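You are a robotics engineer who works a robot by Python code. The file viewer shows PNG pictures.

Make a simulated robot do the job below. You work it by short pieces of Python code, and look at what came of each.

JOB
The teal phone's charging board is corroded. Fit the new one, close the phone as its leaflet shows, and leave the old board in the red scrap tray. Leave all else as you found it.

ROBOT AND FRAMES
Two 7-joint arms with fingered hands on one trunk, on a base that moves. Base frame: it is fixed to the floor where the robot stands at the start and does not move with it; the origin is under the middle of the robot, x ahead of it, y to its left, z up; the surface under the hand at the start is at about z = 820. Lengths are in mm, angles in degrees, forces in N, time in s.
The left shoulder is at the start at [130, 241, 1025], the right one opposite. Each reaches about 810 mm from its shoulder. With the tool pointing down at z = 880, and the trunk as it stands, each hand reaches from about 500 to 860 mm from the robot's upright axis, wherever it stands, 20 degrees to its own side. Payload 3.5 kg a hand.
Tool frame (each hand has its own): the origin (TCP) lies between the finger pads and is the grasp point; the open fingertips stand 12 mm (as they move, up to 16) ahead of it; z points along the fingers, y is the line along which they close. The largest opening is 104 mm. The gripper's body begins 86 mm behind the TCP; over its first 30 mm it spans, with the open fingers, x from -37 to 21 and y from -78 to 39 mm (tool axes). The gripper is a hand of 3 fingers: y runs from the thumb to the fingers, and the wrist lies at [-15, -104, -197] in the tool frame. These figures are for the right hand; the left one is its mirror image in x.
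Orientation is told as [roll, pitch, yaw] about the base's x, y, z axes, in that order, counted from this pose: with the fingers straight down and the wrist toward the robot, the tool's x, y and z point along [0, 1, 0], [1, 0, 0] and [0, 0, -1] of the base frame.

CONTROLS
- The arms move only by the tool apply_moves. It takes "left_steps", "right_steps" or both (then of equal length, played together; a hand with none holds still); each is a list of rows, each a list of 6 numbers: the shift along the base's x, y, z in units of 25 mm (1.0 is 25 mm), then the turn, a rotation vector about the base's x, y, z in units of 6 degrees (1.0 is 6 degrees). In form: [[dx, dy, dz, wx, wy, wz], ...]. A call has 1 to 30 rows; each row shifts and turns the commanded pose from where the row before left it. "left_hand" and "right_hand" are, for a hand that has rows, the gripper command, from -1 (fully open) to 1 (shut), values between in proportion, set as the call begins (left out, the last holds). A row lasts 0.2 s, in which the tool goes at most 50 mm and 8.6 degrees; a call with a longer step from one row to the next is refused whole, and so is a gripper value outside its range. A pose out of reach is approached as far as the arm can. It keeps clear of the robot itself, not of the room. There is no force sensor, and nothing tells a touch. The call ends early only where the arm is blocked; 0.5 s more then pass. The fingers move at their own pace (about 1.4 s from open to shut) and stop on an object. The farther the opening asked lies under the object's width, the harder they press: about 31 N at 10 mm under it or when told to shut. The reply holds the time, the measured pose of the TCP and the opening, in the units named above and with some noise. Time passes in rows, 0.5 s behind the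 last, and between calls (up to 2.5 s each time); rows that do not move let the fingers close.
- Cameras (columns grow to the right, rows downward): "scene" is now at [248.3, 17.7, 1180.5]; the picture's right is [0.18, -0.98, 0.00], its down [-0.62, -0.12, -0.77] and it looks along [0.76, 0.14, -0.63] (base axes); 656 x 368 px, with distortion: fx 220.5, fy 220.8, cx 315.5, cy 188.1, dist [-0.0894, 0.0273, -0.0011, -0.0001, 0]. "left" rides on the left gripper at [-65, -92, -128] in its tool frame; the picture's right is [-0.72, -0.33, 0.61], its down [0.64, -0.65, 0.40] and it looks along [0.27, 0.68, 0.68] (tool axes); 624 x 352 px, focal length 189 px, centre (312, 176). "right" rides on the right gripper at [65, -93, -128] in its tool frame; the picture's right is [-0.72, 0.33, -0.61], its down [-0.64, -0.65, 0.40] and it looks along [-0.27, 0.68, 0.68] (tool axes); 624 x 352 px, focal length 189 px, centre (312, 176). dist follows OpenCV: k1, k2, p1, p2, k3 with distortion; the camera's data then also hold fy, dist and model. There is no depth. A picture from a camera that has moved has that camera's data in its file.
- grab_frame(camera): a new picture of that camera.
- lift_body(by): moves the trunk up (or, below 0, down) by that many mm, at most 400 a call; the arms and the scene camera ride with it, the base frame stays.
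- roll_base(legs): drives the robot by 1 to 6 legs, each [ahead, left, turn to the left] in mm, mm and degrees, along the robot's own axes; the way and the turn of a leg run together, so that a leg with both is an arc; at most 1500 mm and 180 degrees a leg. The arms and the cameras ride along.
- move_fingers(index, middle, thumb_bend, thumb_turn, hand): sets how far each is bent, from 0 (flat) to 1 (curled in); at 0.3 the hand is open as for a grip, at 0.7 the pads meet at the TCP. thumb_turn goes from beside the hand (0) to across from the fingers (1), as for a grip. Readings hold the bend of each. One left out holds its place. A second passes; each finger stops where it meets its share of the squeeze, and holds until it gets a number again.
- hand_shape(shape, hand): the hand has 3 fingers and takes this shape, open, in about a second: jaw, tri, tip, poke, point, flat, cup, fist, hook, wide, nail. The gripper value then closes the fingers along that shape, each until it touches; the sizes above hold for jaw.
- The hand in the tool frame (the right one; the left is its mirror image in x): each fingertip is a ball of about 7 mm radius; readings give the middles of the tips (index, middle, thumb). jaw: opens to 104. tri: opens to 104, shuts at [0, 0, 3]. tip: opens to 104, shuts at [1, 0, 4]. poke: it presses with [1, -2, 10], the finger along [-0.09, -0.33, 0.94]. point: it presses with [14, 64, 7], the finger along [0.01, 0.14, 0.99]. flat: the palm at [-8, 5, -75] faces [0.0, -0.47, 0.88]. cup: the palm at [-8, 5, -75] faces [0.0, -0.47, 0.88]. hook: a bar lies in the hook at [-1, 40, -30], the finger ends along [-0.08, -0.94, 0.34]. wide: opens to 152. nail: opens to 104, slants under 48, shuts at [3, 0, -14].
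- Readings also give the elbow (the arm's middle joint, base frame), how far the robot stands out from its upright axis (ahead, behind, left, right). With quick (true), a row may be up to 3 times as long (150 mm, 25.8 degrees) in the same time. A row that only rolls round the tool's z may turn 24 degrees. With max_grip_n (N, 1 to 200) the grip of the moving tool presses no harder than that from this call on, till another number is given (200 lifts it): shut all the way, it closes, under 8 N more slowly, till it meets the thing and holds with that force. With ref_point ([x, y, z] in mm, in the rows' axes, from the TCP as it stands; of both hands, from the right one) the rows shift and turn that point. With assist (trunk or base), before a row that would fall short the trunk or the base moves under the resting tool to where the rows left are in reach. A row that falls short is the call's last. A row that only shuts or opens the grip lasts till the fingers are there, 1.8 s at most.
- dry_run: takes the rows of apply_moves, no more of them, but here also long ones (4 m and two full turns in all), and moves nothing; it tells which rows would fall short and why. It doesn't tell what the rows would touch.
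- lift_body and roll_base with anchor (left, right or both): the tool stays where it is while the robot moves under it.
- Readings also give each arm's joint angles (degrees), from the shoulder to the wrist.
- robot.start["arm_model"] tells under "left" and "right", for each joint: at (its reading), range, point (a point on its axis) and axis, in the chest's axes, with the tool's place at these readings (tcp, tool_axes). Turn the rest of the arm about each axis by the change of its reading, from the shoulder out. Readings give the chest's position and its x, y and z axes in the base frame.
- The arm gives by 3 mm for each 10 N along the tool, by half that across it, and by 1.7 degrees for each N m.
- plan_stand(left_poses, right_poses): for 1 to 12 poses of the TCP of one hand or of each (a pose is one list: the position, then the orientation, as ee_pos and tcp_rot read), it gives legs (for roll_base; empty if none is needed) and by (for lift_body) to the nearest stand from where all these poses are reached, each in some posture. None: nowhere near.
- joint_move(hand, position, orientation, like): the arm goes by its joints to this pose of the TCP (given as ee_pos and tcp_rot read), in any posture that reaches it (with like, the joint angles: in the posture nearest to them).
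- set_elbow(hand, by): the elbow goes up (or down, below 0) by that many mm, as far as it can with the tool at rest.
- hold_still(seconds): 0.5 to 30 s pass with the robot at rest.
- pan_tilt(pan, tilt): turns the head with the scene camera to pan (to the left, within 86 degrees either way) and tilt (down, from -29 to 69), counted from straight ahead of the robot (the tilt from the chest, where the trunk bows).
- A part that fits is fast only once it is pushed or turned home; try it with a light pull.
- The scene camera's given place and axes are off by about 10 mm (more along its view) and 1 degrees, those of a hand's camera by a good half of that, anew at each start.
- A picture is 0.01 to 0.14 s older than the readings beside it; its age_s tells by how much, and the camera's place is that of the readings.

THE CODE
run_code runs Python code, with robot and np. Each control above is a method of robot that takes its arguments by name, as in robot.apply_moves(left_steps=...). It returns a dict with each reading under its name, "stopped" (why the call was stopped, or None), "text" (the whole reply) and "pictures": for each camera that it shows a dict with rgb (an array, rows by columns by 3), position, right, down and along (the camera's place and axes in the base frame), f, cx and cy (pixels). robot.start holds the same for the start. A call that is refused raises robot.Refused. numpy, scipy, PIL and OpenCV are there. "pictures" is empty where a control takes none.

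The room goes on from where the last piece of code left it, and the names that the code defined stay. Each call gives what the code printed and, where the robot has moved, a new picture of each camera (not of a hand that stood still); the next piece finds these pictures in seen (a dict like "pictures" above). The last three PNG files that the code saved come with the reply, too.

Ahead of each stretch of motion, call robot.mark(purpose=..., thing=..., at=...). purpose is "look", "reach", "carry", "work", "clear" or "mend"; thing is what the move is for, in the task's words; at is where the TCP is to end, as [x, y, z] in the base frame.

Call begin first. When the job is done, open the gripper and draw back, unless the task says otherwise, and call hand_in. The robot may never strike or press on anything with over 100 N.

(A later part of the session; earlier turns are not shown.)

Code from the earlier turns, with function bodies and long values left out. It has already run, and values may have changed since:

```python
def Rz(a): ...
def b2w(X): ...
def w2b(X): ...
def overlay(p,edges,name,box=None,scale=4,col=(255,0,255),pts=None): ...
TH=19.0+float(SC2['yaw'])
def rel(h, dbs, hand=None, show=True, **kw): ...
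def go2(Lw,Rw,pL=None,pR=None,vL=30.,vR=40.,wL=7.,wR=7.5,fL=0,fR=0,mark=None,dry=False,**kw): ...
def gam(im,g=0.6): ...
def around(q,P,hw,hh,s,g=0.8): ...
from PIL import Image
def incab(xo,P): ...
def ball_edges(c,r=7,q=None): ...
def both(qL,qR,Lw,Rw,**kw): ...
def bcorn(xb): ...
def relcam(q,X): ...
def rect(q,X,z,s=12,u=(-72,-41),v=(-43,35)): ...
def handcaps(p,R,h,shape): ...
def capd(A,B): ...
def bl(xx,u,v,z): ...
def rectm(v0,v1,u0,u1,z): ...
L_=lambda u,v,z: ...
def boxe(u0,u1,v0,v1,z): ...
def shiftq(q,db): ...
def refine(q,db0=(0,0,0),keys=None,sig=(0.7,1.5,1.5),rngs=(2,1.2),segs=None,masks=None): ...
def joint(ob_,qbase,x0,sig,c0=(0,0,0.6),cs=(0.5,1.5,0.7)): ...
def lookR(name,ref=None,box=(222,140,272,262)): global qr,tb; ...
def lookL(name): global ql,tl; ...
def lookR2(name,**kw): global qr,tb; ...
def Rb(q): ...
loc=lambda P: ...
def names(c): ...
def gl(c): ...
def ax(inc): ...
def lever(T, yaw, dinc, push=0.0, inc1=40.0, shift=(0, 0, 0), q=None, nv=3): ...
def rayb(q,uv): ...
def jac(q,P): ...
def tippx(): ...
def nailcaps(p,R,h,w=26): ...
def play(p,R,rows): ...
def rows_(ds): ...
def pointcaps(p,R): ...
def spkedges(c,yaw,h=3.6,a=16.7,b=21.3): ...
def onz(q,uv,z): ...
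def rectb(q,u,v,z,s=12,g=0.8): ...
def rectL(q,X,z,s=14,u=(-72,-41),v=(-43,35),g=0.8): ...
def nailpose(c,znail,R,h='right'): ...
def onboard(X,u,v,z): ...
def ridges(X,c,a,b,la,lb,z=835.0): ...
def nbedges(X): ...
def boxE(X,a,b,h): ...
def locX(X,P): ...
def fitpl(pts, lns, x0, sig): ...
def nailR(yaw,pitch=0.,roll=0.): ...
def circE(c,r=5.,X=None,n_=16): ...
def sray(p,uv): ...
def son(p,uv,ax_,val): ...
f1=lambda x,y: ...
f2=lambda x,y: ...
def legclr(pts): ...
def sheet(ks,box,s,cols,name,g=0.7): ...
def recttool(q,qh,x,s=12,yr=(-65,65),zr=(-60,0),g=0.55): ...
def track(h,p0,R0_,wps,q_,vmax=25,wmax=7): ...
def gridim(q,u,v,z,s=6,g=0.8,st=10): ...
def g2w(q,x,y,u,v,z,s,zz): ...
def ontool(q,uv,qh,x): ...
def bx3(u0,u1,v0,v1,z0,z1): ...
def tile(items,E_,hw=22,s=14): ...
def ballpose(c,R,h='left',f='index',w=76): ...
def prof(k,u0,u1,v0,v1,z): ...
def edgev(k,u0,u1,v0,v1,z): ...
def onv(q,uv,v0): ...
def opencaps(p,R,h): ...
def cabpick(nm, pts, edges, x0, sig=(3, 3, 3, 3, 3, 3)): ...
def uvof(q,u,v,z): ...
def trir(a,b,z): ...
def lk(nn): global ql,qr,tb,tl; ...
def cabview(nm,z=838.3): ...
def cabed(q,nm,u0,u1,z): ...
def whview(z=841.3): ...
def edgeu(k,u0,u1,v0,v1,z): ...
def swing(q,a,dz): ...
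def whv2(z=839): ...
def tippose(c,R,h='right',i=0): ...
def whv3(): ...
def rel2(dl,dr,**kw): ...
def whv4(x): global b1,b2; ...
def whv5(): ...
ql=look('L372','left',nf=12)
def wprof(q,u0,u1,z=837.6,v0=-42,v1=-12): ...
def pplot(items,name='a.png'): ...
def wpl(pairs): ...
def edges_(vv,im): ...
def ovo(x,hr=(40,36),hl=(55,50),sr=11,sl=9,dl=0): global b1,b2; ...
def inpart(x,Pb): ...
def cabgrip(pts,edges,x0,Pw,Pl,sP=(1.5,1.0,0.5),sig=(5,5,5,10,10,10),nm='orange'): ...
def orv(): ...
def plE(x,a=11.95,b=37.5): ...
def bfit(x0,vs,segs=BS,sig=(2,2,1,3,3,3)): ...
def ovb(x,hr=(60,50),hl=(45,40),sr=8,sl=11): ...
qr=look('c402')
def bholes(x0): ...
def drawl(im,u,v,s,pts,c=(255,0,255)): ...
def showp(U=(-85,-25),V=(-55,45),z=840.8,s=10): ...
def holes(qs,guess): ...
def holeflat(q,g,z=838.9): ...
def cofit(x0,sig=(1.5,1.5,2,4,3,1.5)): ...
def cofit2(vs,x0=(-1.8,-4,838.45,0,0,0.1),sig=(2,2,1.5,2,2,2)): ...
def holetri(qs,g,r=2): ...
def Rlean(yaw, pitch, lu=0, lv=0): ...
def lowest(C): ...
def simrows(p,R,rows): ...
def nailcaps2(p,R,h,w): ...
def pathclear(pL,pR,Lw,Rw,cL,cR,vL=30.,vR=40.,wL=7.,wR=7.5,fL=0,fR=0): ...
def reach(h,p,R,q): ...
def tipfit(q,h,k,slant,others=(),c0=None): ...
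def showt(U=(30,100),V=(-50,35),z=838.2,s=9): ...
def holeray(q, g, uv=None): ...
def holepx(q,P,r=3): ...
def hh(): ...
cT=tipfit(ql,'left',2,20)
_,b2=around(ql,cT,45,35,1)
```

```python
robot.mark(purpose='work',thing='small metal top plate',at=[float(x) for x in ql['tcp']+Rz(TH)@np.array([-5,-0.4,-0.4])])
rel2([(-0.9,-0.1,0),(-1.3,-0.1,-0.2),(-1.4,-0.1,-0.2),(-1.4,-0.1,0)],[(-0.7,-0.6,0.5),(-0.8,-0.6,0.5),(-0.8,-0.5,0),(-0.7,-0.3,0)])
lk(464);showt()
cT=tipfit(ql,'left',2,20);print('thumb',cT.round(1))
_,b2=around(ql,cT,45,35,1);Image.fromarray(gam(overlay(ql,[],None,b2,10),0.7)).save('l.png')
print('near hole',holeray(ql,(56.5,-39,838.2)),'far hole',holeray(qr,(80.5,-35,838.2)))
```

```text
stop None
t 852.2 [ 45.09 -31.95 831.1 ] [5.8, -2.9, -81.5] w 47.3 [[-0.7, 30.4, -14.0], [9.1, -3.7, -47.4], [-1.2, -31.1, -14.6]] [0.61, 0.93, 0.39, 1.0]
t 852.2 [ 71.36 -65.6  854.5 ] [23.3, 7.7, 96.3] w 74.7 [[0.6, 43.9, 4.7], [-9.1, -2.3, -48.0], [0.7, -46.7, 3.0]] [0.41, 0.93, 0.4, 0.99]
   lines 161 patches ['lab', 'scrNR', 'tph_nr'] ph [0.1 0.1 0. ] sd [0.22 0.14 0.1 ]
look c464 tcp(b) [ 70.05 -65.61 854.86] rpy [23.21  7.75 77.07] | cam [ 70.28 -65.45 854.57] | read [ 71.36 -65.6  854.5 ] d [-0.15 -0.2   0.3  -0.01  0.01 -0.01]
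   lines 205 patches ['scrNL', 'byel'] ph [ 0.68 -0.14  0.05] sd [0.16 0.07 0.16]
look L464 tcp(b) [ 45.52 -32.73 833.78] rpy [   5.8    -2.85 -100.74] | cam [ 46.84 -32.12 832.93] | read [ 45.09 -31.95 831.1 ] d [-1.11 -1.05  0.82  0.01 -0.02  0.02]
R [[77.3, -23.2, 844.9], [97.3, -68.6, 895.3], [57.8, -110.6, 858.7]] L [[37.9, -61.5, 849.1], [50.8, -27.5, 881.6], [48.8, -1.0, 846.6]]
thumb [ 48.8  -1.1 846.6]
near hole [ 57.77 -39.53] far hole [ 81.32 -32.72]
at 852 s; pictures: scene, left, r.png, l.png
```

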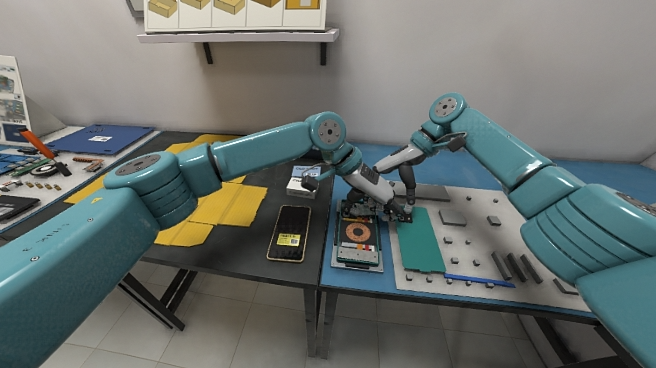

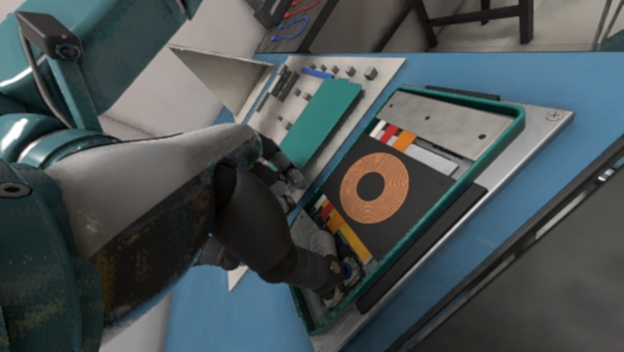

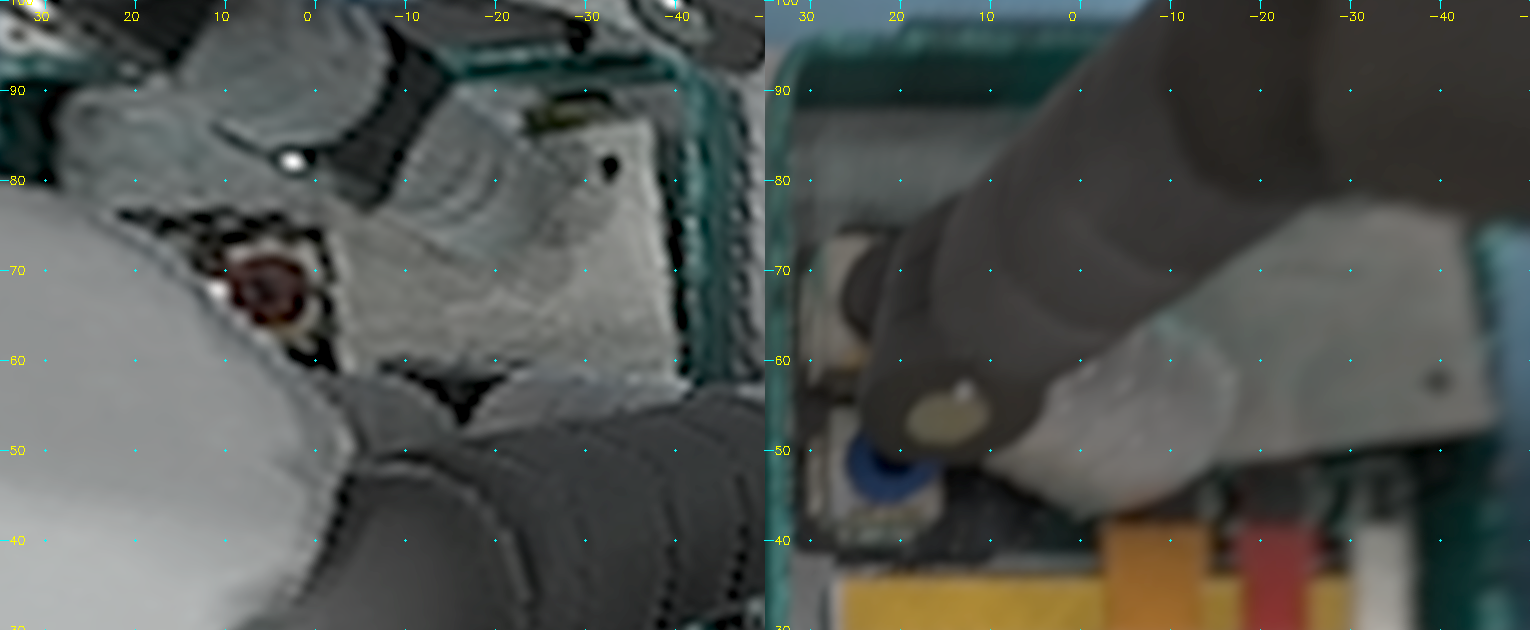

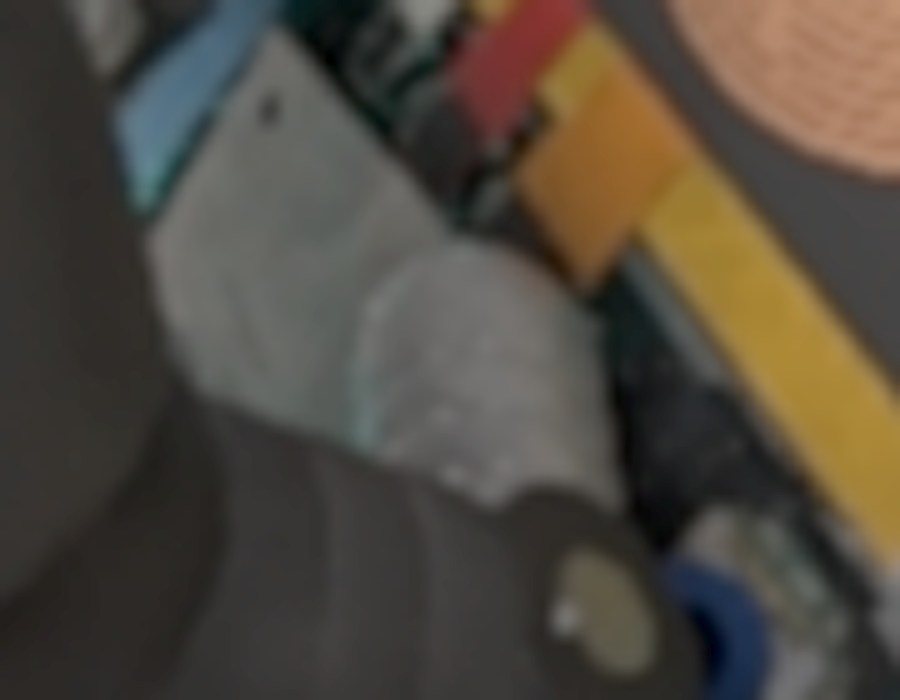

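```python
robot.mark(purpose='clear',thing='small metal top plate',at=[float(x) for x in ql['tcp']+Rz(TH)@np.array([-12,6,8])])
rel('left',[(-1.2,0.4,-0.6),(-1.8,0.8,-0.3),(-2.5,1.3,0),(-2.5,1.5,0.5),(-2,1,3),(-2,1,5.4)])
lk(465);showt()
print('near hole',holeray(ql,(56,-37,838.2)),'far hole',holeray(qr,(81,-33,838.2)))
```

```text
t 854.0 stop None [ 32.91 -25.26 838.3 ] [5.8, -2.9, -81.4] w 47.2 [[-0.7, 30.4, -14.0], [9.1, -3.7, -47.4], [-1.2, -31.1, -14.6]]
   lines 162 patches ['scrNR', 'tph_fr', 'tph_nr', 'dark'] ph [-0.37  0.15  0.01] sd [0.21 0.14 0.1 ]
look c465 tcp(b) [ 69.62 -66.32 855.25] rpy [23.31  7.75 77.15] | cam [ 70.64 -66.63 855.67] | read [ 70.98 -67.9  855.1 ] d [-1.06  0.03 -0.39 -0.03 -0.01  0.01]
   lines 205 patches ['scrNL'] ph [0.1 0.1 0. ] sd [0.16 0.08 0.18]
look L465 tcp(b) [ 32.62 -26.7  840.85] rpy [   5.88   -2.84 -100.69] | cam [ 32.77 -26.11 839.  ] | read [ 32.91 -25.26 838.3 ] d [-0.11 -0.74  1.82  0.01 -0.03  0.07]
R [[78.7, -24.2, 845.8], [97.0, -69.3, 895.7], [59.0, -110.9, 858.3]] L [[25.0, -55.5, 856.2], [37.9, -21.5, 888.7], [35.9, 5.0, 853.7]]
near hole [ 56.61 -37.75] far hole [ 81.66 -33.45]
at 854 s; pictures: scene, left, r.png
```

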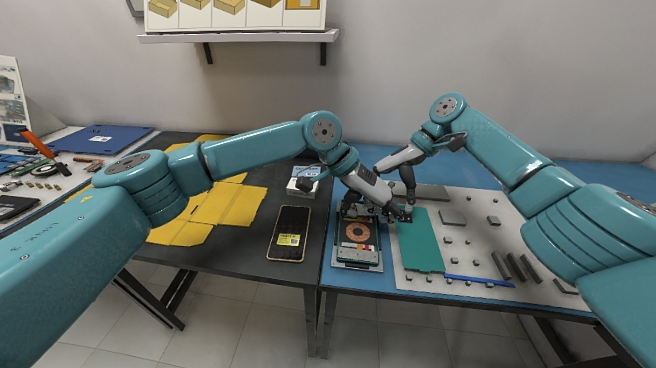

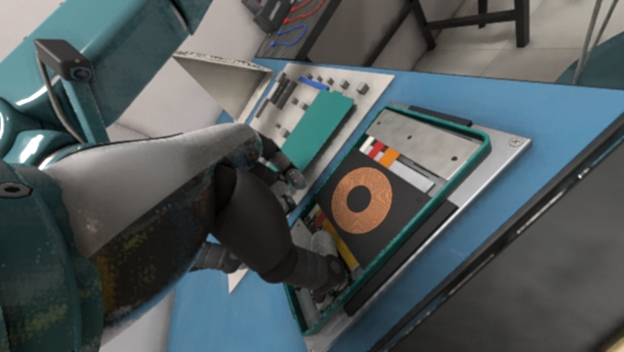

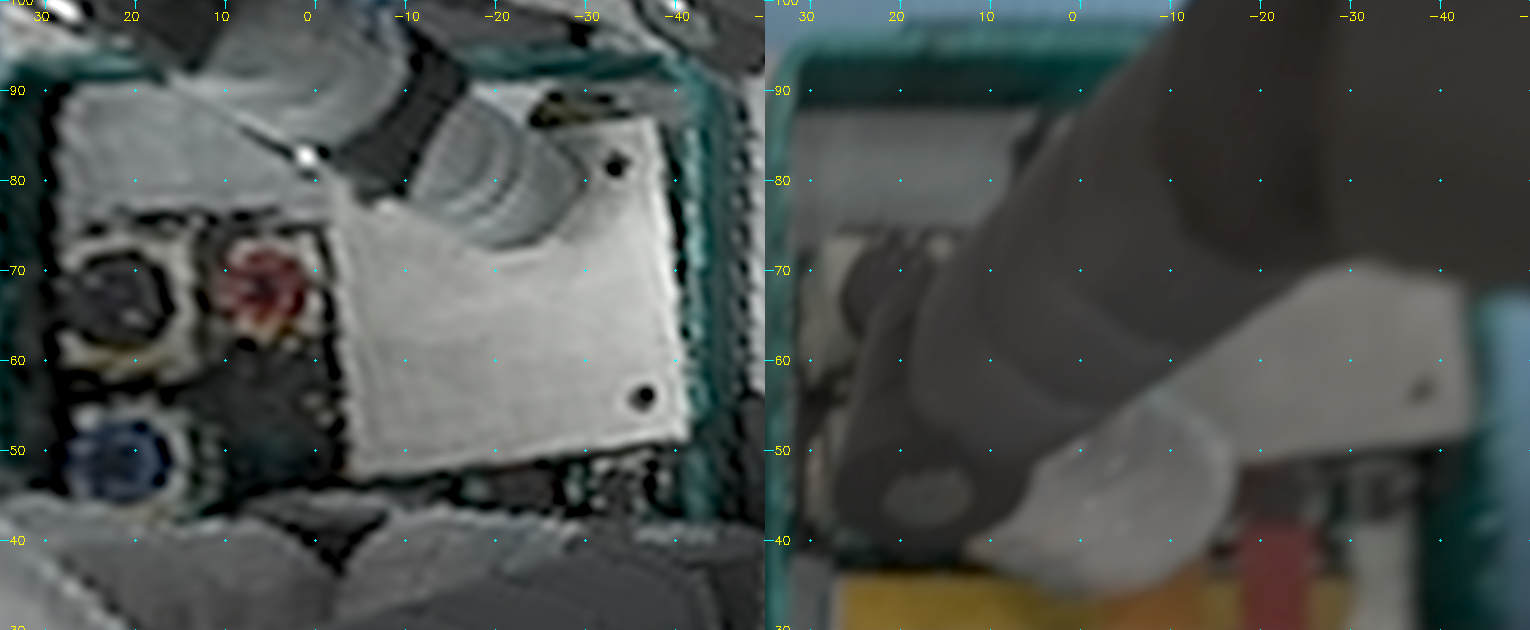

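```python
RLd=Rlean(-95,-15,0);offT=np.array([-1.2,-31.2,-14.3]);RRo=nailR(0,0)
Rw=[(qr['tcp']+Rz(TH)@np.array([4,-4,14.]),qr['Rt']),(b2w(np.array([85,-150,885.])),Rlean(65,2,14)),(b2w(np.array([35,-200,885.])),Rlean(25,0,3)),(b2w(np.array([-12,-160,868.])),RRo)]
Lw=[(b2w(np.array([50,-10,860]))-Rlean(-98,-10,-3)@offT,Rlean(-98,-10,-3)),(b2w(np.array([68,-29,856]))-RLd@offT,RLd),(b2w(np.array([68,-29,850.5]))-RLd@offT,RLd)]
for fL in (6,8,9): print(pathclear((ql['tcp'],ql['Rt']),(qr['tcp'],qr['Rt']),Lw,Rw,lambda p,R:nailcaps2(p,R,'left',47),lambda p,R:opencaps(p,R,'right'),vL=9,vR=26,fL=fL))
print(capd(nailcaps2(*Lw[-1],'left',47),nailcaps2(*Rw[-1],'right',20)))
go2(Lw,Rw,pL=(ql['tcp'],ql['Rt']),pR=(qr['tcp'],qr['Rt']),vL=9,vR=26,fL=8,dry=True)
```

```text
[29.9, 32.8, 38.1, 44.6, 57.3, 64.6, 69.7, 72.3, 70.5, 68.9, 69.2, 51.6, 35.7, 24.9, 23.8]
[29.9, 32.8, 38.1, 44.6, 57.3, 64.6, 69.7, 76.3, 82.9, 85.0, 85.0, 67.0, 50.2, 35.4, 27.0, 23.3, 23.8]
[29.9, 32.8, 38.1, 44.6, 57.3, 64.6, 69.7, 76.3, 82.9, 89.4, 92.8, 74.5, 57.4, 41.9, 32.7, 27.0, 23.3, 23.8]
(np.float64(28.1), 1, 1)
DRY: 16 every row is in reach
left fingertips at the last pose, as now bent (base frame): [[739.0, 108.0, 865.0], [739.0, 152.0, 887.0], [724.0, 166.0, 849.0]]
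right fingertips at the last pose, as now bent (base frame): [[734.0, 27.0, 863.0], [693.0, 4.0, 915.0], [649.0, -1.0, 865.0]]
at 854 s; pictures: scene
```

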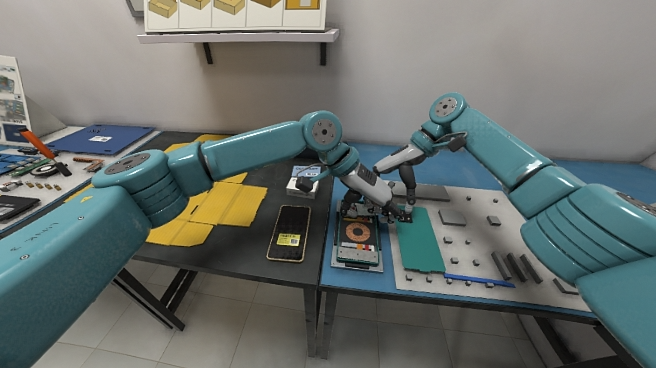

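```python
both(ql,qr,Lw,Rw,vL=9,vR=26,fL=6,mark=('reach','small metal top plate','left'))
lk(466);showt()
cT=tipfit(ql,'left',2,20,[qr]);print('thumb',cT.round(1))
print('near hole',holeray(qr,(56,-37,838.9)),'far hole',holeray(qr,(81.5,-33.5,838.5)))
```

```text
t 857.3 stopped None
  left [732.9, 133.1, 843.7] [-0.3, -15.2, -75.3] w 47.2 nail q [97.4, 8.4, -72.8, 58.1, 112.5, -62.0, -53.0]
  right [691.2, 14.5, 868.5] [0.0, 0.0, 19.0] w 77.9 nail q [103.8, 50.8, -76.5, 126.1, 58.8, -88.2, 70.8]
   lines 213 patches ['scrNR', 'blue', 'red', 'dark', 'pcb'] ph [ 0.22 -0.26 -0.04] sd [0.14 0.09 0.11]
look c466 tcp(b) [ -11.3  -160.83  869.26] rpy [-0.01  0.14 -0.26] | cam [ -10.56 -159.95  869.26] | read [ -12.37 -160.39  868.5 ] d [-0.4  -1.3   0.06  0.07  0.02  0.05]
   lines 152 patches ['blue', 'pcb', 'byel'] ph [ 0.65 -0.07  0.03] sd [0.29 0.22 0.26]
look L466 tcp(b) [ 65.92 -62.47 845.47] rpy [ -0.27 -15.11 -94.56] | cam [ 66.6  -61.66 844.03] | read [ 66.1  -62.17 843.7 ] d [-0.45 -1.    1.37 -0.01 -0.04  0.01]
R [[33.7, -161.1, 865.1], [-13.5, -169.9, 917.3], [-57.1, -161.5, 866.3]] L [[63.3, -88.0, 866.9], [76.5, -47.3, 890.2], [67.8, -28.7, 851.0]]
thumb [ 67.  -28.7 851.2]
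near hole [ 56.12 -36.51] far hole [ 81.33 -33.45]
at 857 s; pictures: scene, right, left, r.png
```

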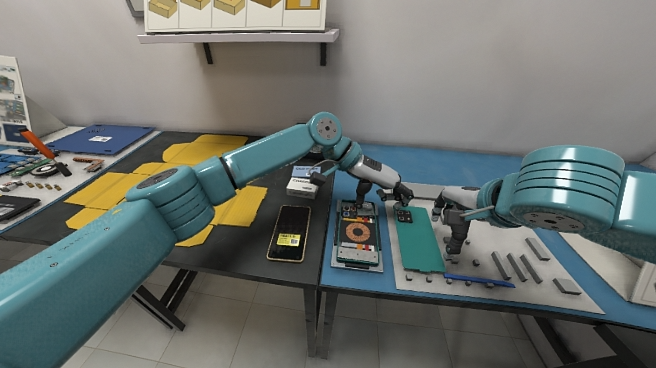

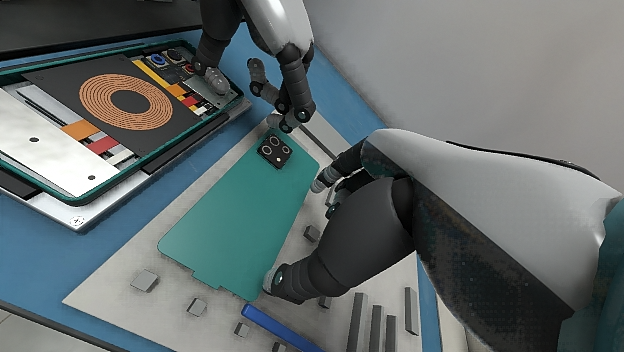

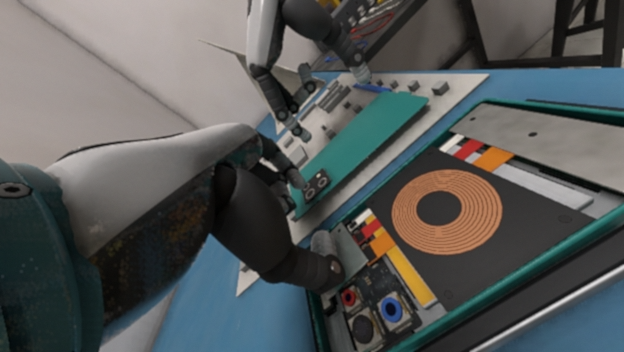

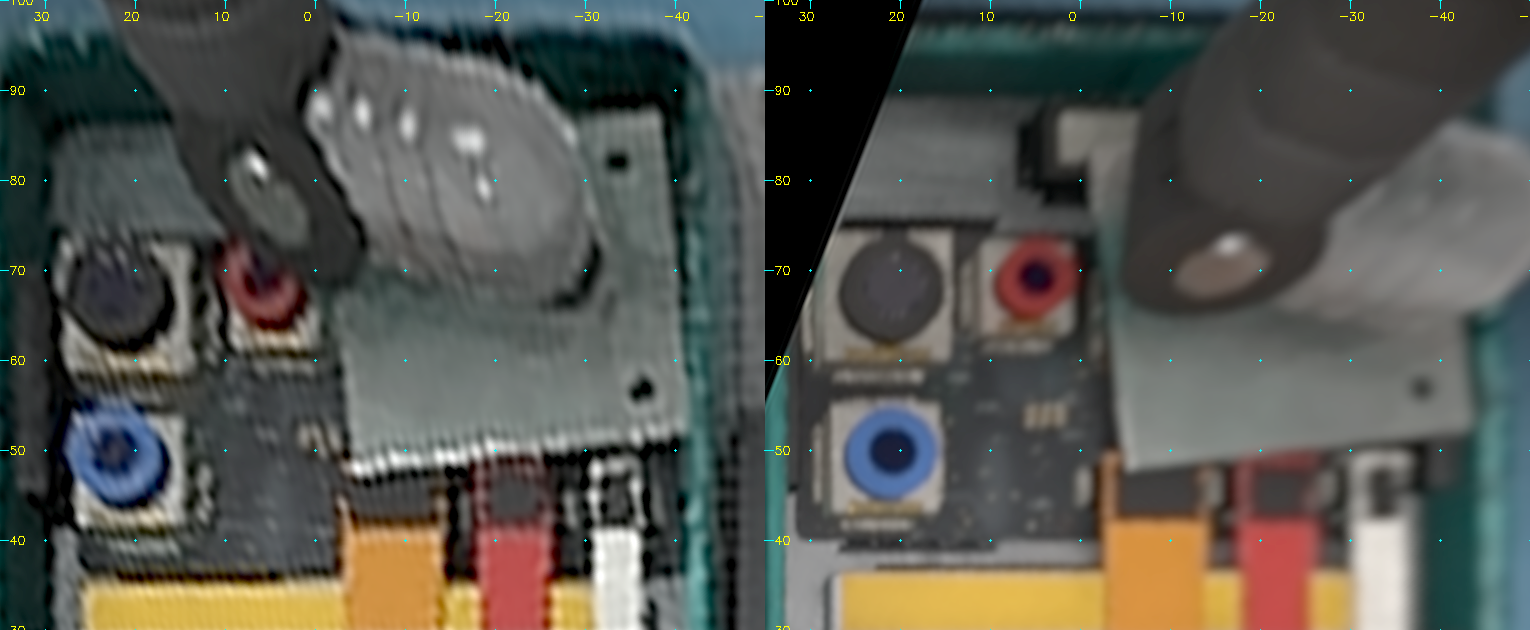

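```python
robot.mark(purpose='work',thing='small metal top plate',at=[float(x) for x in ql['tcp']+Rz(TH)@np.array([-4.5,-3.5,-8.2])])
rel('left',[(0.5,-0.3,-2.8),(0.5,-0.3,-2.5),(0,0,-1.8),(0,0,-1.1),(-1.2,-0.6,0),(-1.4,-0.8,0),(-1.5,-0.8,0),(-1.4,-0.7,0)])
lk(467);showt(z=838.9)
cT=tipfit(ql,'left',2,20,[qr]);print('thumb',cT.round(1))
print('near hole',holeray(qr,(53.5,-37,838.9)),'far hole',holeray(qr,(79,-35,838.5)))
```

```text
t 859.3 stop None [ 63.05 -65.13 839.4 ] [0.1, -14.8, -75.4] w 47.2 [[-0.7, 30.4, -14.0], [9.1, -3.7, -47.4], [1.7, -30.7, -15.7]]
   lines 212 patches ['scrNR', 'blue', 'red', 'dark', 'pcb'] ph [ 0.22 -0.32 -0.05] sd [0.14 0.09 0.11]
look c467 tcp(b) [ -11.39 -160.71  869.36] rpy [-0.03  0.2  -0.11] | cam [ -10.63 -159.71  869.36] | read [ -12.5  -160.13  868.6 ] d [-0.39 -1.41  0.05  0.07  0.01  0.04]
   lines 156 patches ['blue', 'pcb', 'byel'] ph [ 0.81 -0.27  0.04] sd [0.28 0.22 0.25]
look L467 tcp(b) [ 62.18 -65.02 841.3 ] rpy [  0.13 -14.84 -94.61] | cam [ 63.15 -63.77 838.65] | read [ 63.05 -65.13 839.4 ] d [-0.65 -1.55  2.56  0.01 -0.06  0.02]
R [[33.6, -160.9, 865.2], [-13.5, -169.8, 917.4], [-57.2, -161.5, 866.4]] L [[59.4, -90.7, 862.6], [72.4, -50.1, 886.2], [66.5, -31.6, 848.6]]
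thumb [ 66.1 -31.2 847.9]
near hole [ 55.91 -37.04] far hole [ 81.25 -34.18]
at 859 s; pictures: scene, left, r.png
```

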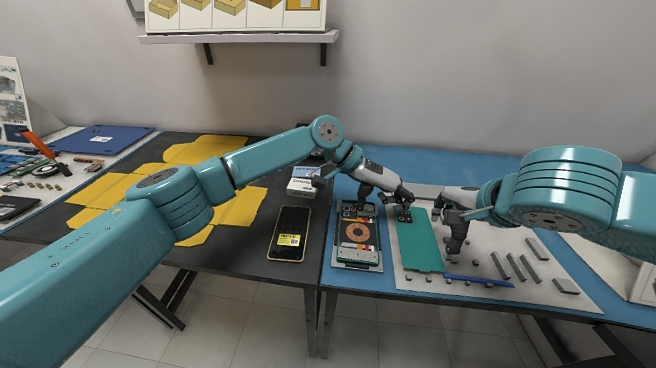

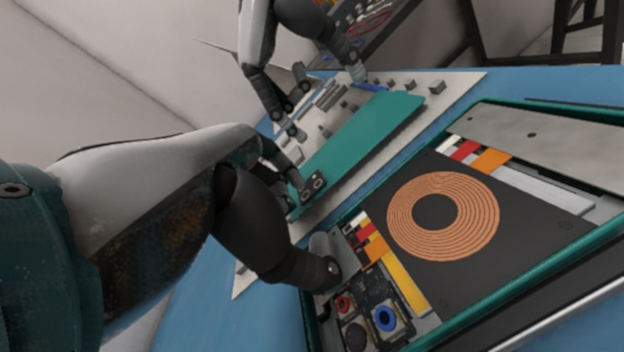

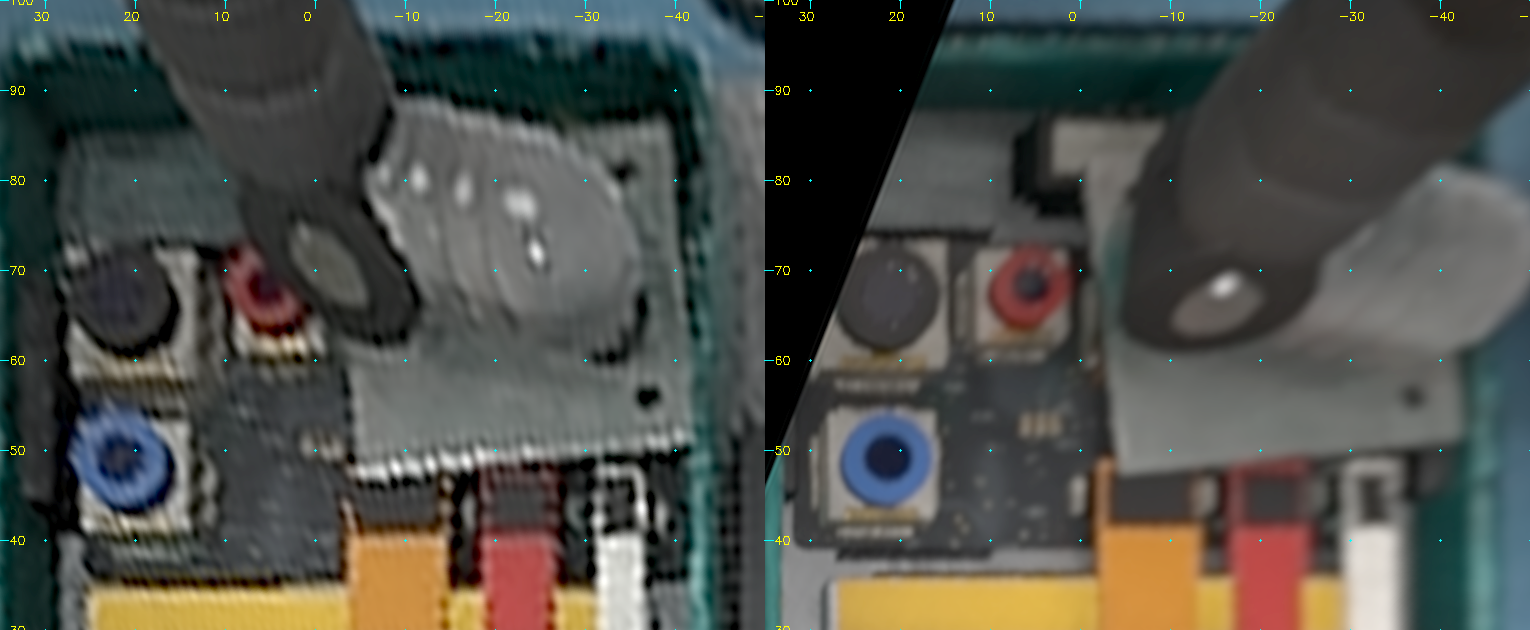

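```python
robot.mark(purpose='work',thing='small metal top plate',at=[float(x) for x in ql['tcp']+Rz(TH)@np.array([-2,-1.6,1.6])])
rel('left',[(-0.4,-0.4,0.9),(-0.6,-0.5,0.7),(-0.7,-0.6,0)])
lk(468);showt(z=838.9)
cT=tipfit(ql,'left',2,20,[qr]);print('thumb',cT.round(1))
print('near hole',holeray(qr,(54.5,-37,838.9)),'far hole',holeray(qr,(80,-35,838.5)))
```

```text
t 860.2 stop None [ 61.5  -65.33 839.6 ] [0.1, -14.8, -75.5] w 46.9 [[-0.7, 30.4, -14.0], [9.1, -3.7, -47.4], [-1.1, -30.7, -15.1]]
   lines 213 patches ['scrNR', 'blue', 'dark', 'pcb'] ph [ 0.22 -0.27 -0.06] sd [0.14 0.09 0.11]
look c468 tcp(b) [ -11.4  -160.85  869.59] rpy [-0.02  0.19 -0.12] | cam [ -10.6  -159.7   869.58] | read [ -12.4  -160.17  868.8 ] d [-0.36 -1.57  0.07  0.07  0.02  0.03]
   lines 153 patches ['blue', 'pcb', 'byel'] ph [ 1.02 -0.25  0.03] sd [0.28 0.21 0.23]
look L468 tcp(b) [ 61.4  -65.81 842.09] rpy [  0.22 -14.85 -94.74] | cam [ 62.07 -65.   840.06] | read [ 61.5  -65.33 839.6 ] d [-0.49 -1.11  2.03  0.02 -0.02  0.05]
R [[33.6, -161.1, 865.4], [-13.6, -169.9, 917.6], [-57.2, -161.7, 866.6]] L [[58.5, -91.5, 863.4], [71.6, -50.9, 887.0], [63.0, -32.3, 848.8]]
thumb [ 62.8 -32.6 847.9]
near hole [ 53.55 -37.02] far hole [ 78.96 -34.99]
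at 860 s; pictures: scene, r.png
```

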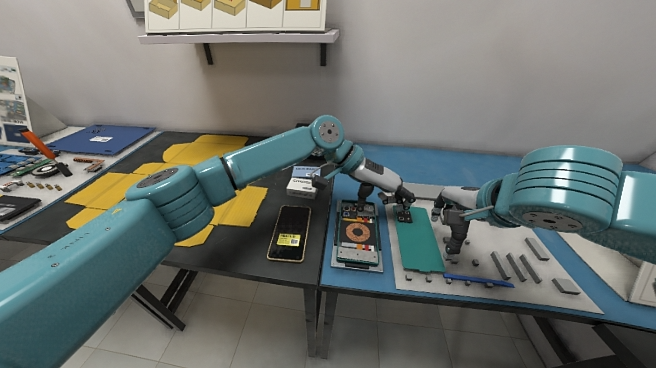

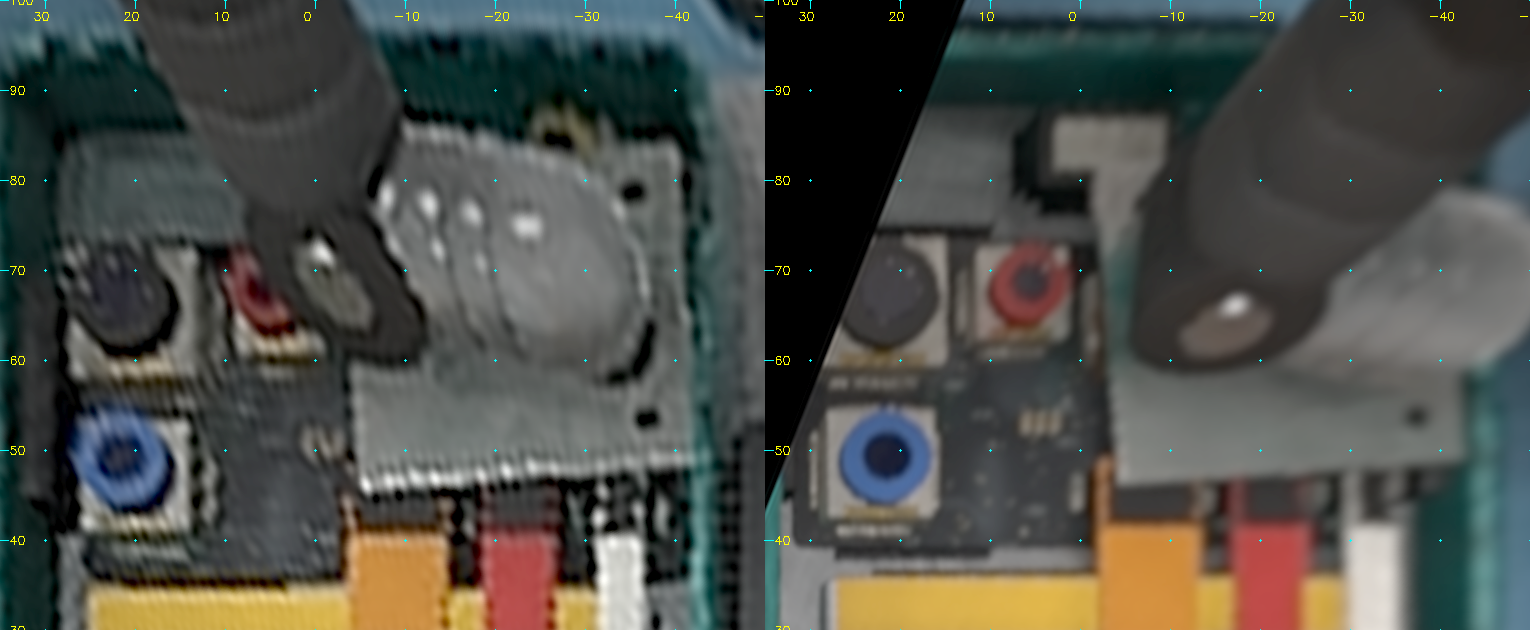

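```python
offJ=offT+ql['Rt'].T@(Rz(TH)@np.array([1.8,23.6,0.4]));print(offJ)
RJ=Rlean(-92,-20,0);pJ=b2w(np.array([63,-28,851.5]))-RJ@offJ
print(w2b(pJ+RJ@offT),capd(nailcaps2(pJ,RJ,'left',47),opencaps(qr['tcp'],qr['Rt'],'right')),capd(nailcaps2(pJ-Rz(TH)@np.array([10,2,6.]),RJ,'left',47),opencaps(qr['tcp'],qr['Rt'],'right')))
```

```text
[ -1.33 -53.98 -20.75]
[ 62.31 -51.6  853.23] (np.float64(3.6), 1, 1) (np.float64(2.8), 1, 1)
at 860 s; pictures: none, as the robot has not moved
```

```python
Lw=[(ql['tcp']+[0,0,7.],ql['Rt']),(pJ+[0,0,3.5],RJ),(pJ+[0,0,0.5],RJ)]
Rw=[(qr['tcp']+Rz(TH)@np.array([-22,-8,0.]),qr['Rt'])]
print(pathclear((ql['tcp'],ql['Rt']),(qr['tcp'],qr['Rt']),Lw,Rw,lambda p,R:nailcaps2(p,R,'left',47),lambda p,R:opencaps(p,R,'right'),vL=6,vR=9,wL=2.5))
both(ql,qr,Lw,Rw,vL=6,vR=9,wL=2.5,mark=('work','small metal top plate','left'))
lk(469);showt(z=838.9)
print('joint',w2b(ql['tcp']+ql['Rt']@offJ))
print('near hole',holeray(qr,(53.5,-37,838.9)),'far hole',holeray(qr,(79,-35,838.5)))
```

```text
[21.9, 23.3, 25.2, 25.0, 23.2, 19.5, 16.5, 17.0]
t 862.5 stopped None
  left [736.1, 107.8, 844.9] [-0.7, -20.3, -72.5] w 47.7 nail q [95.3, 8.1, -72.5, 60.5, 113.2, -55.6, -51.1]
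  right [675.4, -1.3, 869.4] [0.0, 0.2, 19.1] w 77.9 nail q [103.1, 54.3, -75.7, 131.1, 59.4, -88.8, 71.9]
   lines 240 patches ['scrNR', 'blue', 'red', 'dark', 'pcb'] ph [ 0.59 -0.23 -0.01] sd [0.14 0.1  0.12]
look c469 tcp(b) [ -32.81 -170.04  868.92] rpy [ 0.02  0.22 -0.12] | cam [ -32.79 -168.35  868.22] | read [ -32.5 -170.1  869.4] d [ 0.56 -1.56  0.7  -0.08  0.03  0.08]
   lines 174 patches [] ph [0.1 0.1 0. ] sd [0.31 0.2  0.25]
look L469 tcp(b) [ 60.34 -88.11 847.33] rpy [ -0.74 -20.25 -91.73] | cam [ 60.79 -87.58 846.26] | read [ 60.78 -87.11 844.9 ] d [-0.28 -0.82  1.25  0.03  0.07  0.07]
R [[12.2, -170.2, 864.7], [-34.9, -179.2, 916.9], [-78.6, -170.8, 866.0]] L [[59.1, -111.8, 871.0], [70.6, -68.6, 890.4], [60.4, -52.9, 849.9]]
joint [ 61.03 -30.28 848.14]
near hole [ 51.7  -36.34] far hole [ 81.07 -34.92]
at 863 s; pictures: scene, right, left, r.png
```

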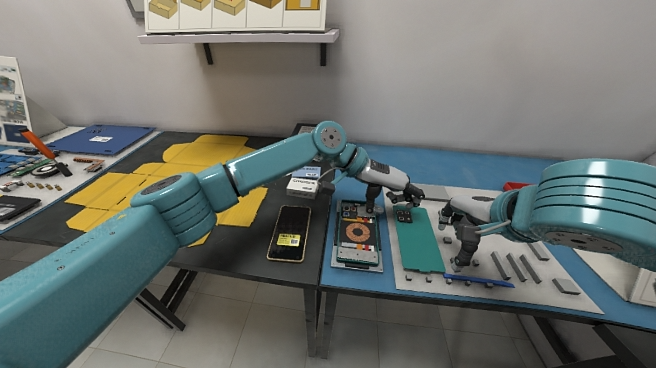

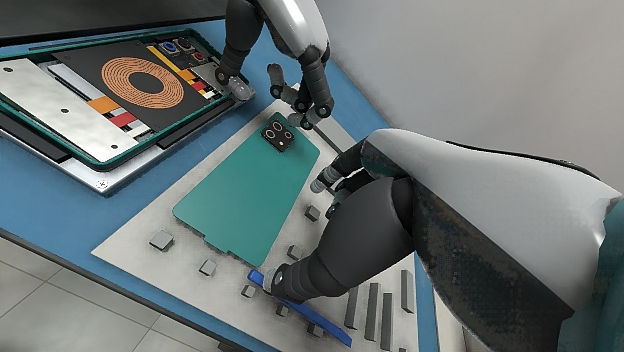

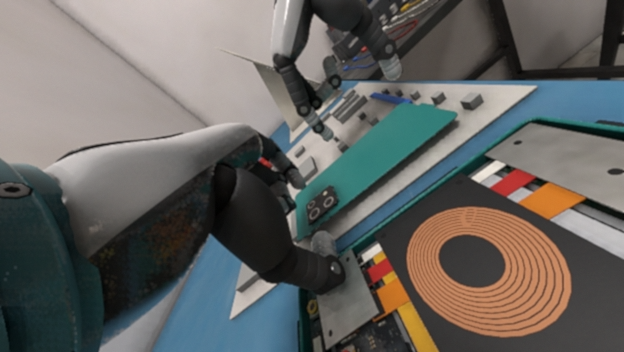

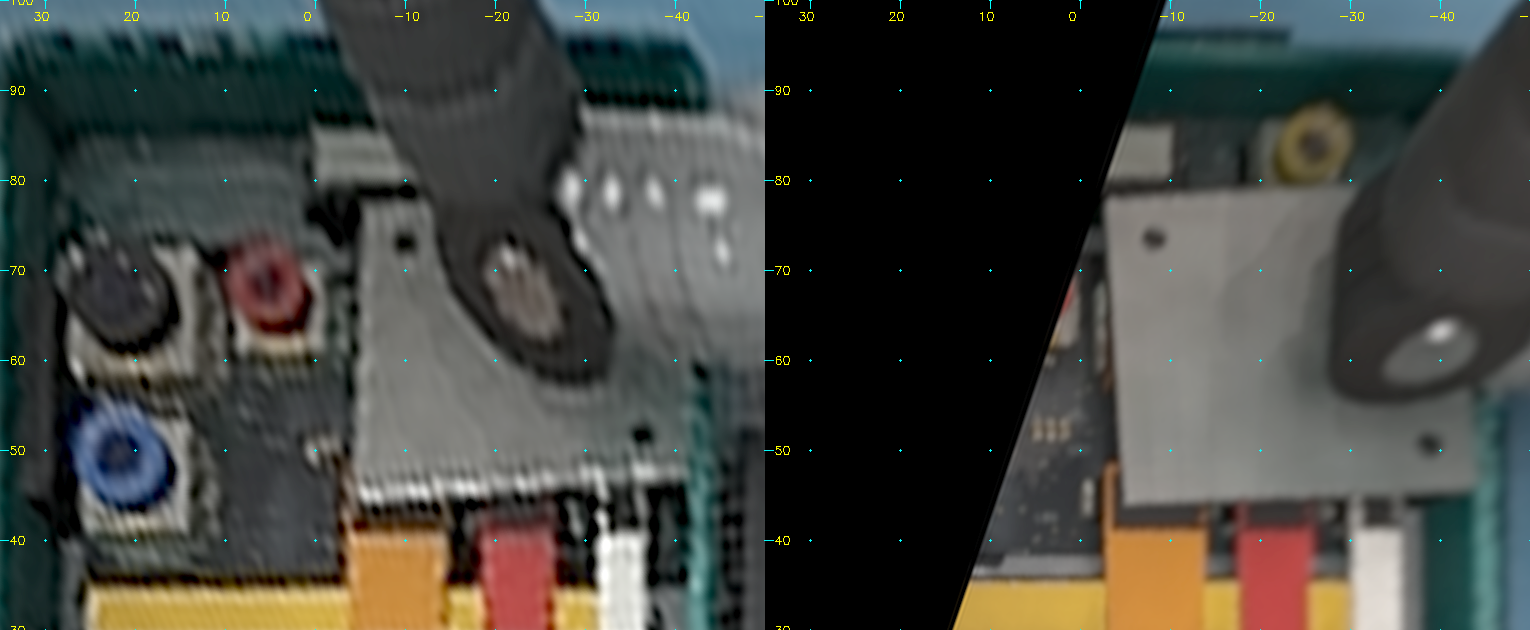

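```python
robot.mark(purpose='work',thing='small metal top plate',at=[float(x) for x in ql['tcp']+Rz(TH)@np.array([-5,-1.2,-2.3])])
rel('left',[(0,0,-1.2),(0,0,-1.1),(-1.2,-0.4,0),(-1.3,-0.4,0),(-1.3,-0.3,0),(-1.2,-0.2,0)])
lk(470);showt(z=838.9)
print('joint',w2b(ql['tcp']+ql['Rt']@offJ))
def toph(gn,gl):
    return holetri([qr,ql],gn,3),holetri([qr,ql],gl,3)
a,b=toph((46.5,-37,838.9),(70.5,-9.3,838.9))
```

```text
t 864.0 stop None [ 58.42 -88.09 844.8 ] [-0.7, -20.2, -72.6] w 47.3 [[-0.7, 30.4, -14.0], [9.1, -3.7, -47.4], [-0.6, -30.9, -15.1]]
   lines 242 patches ['scrNR', 'blue', 'red', 'dark'] ph [ 0.49 -0.23 -0.02] sd [0.14 0.1  0.12]
look c470 tcp(b) [ -32.97 -170.08  868.9 ] rpy [ 0.02  0.2  -0.14] | cam [ -33.01 -168.39  868.23] | read [ -32.63 -170.16  869.4 ] d [ 0.59 -1.54  0.65 -0.08  0.01  0.07]
   lines 175 patches [] ph [0.1 0.1 0. ] sd [0.29 0.18 0.23]
look L470 tcp(b) [ 56.87 -88.94 846.43] rpy [ -0.65 -20.09 -91.78] | cam [ 57.86 -87.65 845.18] | read [ 58.42 -88.09 844.8 ] d [-0.51 -1.6   1.32  0.    0.04  0.03]
R [[12.0, -170.3, 864.7], [-35.1, -179.2, 916.9], [-78.8, -170.9, 866.0]] L [[55.6, -112.7, 870.0], [67.1, -69.5, 889.6], [57.5, -54.7, 850.0]]
joint [ 57.57 -31.11 847.39]
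hole [ 43.13 -37.83 838.72] 2 res 0.84
few
at 864 s; pictures: scene, left, r.png
```

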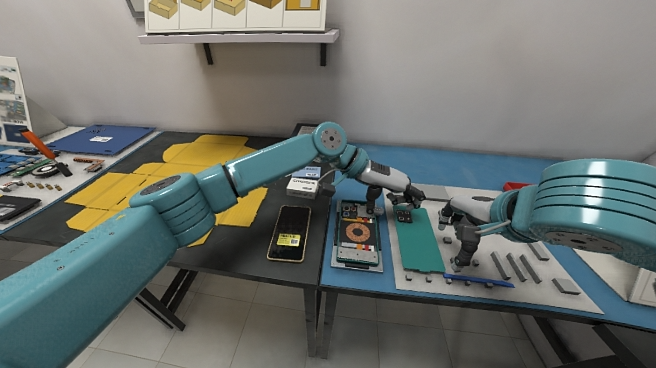

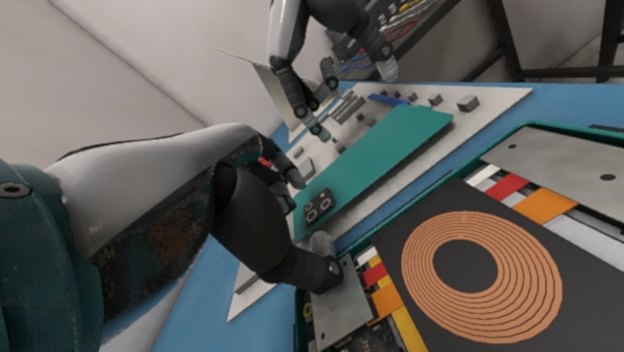

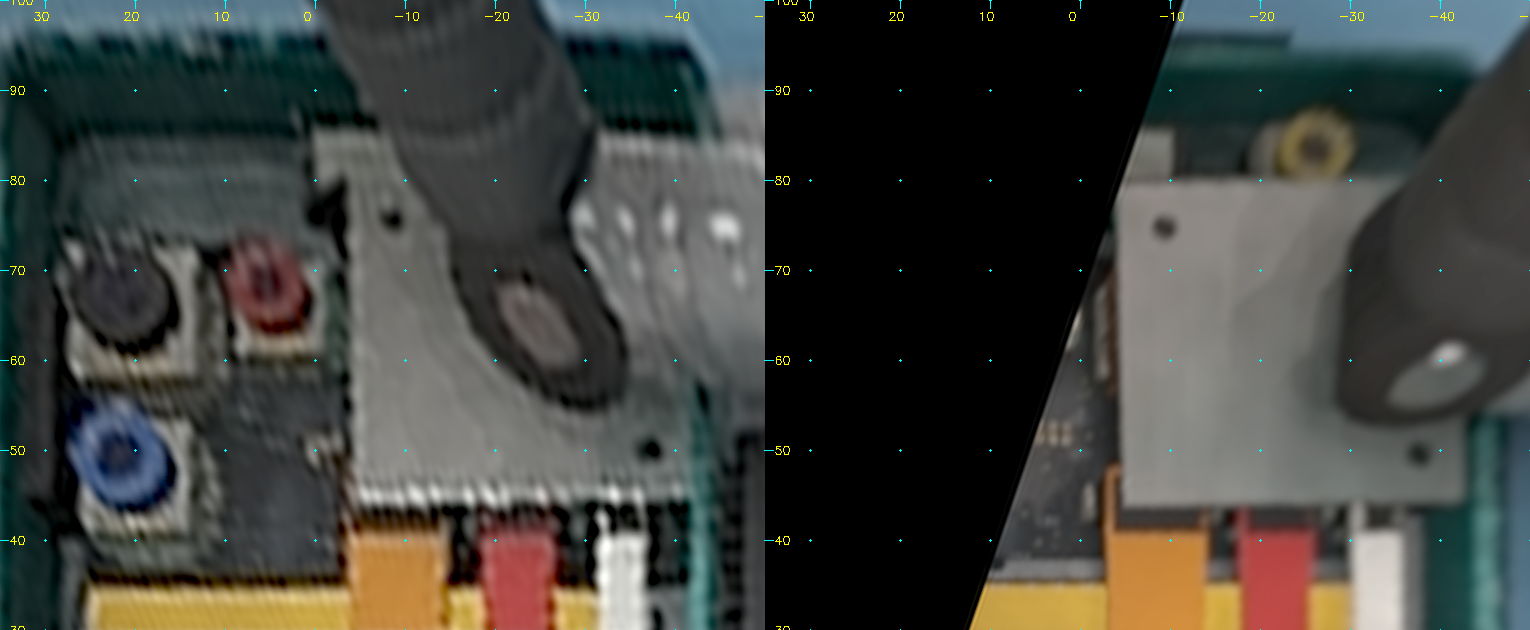

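```python
robot.mark(purpose='work',thing='small metal top plate',at=[float(x) for x in ql['tcp']+Rz(TH)@np.array([-3.5,0.6,-0.4])])
rel('left',[(-0.8,0.4,-0.4),(-0.9,0.2,0),(-0.9,0,0),(-0.9,0,0)])
lk(471);showt(z=838.9)
print('joint',w2b(ql['tcp']+ql['Rt']@offJ))
print(holeray(qr,(48,-37.3,838.9)),holeray(ql,(48,-37.5,838.9)),holeray(qr,(73.5,-8.7,838.9)),holeray(ql,(73.5,-9.3,838.9)))
```

```text
t 865.1 stop None [ 55.81 -87.39 843.8 ] [-0.7, -20.2, -72.6] w 47.2 [[-0.7, 30.4, -14.0], [9.1, -3.7, -47.4], [-1.1, -31.1, -13.4]]
   lines 239 patches ['scrNR', 'blue', 'red', 'dark'] ph [ 0.47 -0.25 -0.03] sd [0.14 0.1  0.12]
look c471 tcp(b) [ -32.98 -170.07  868.94] rpy [ 0.02  0.21 -0.12] | cam [ -33.   -168.38  868.23] | read [ -32.63 -170.16  869.4 ] d [ 0.59 -1.55  0.71 -0.08  0.02  0.08]
   lines 169 patches [] ph [0.1 0.1 0. ] sd [0.32 0.22 0.27]
look L471 tcp(b) [ 54.05 -87.84 846.69] rpy [ -0.62 -20.07 -91.78] | cam [ 54.18 -86.71 845.33] | read [ 55.81 -87.39 843.8 ] d [ 0.21 -1.25  1.48  0.02  0.05  0.06]
R [[12.0, -170.3, 864.8], [-35.1, -179.2, 916.9], [-78.8, -170.9, 866.0]] L [[52.8, -111.6, 870.3], [64.3, -68.4, 889.8], [54.1, -54.0, 848.6]]
joint [ 54.74 -30.01 847.66]
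[ 50.17 -37.18] [ 49.8  -38.02] [75.36 -8.81] [74.97 -9.13]
at 865 s; pictures: scene, left, r.png
```

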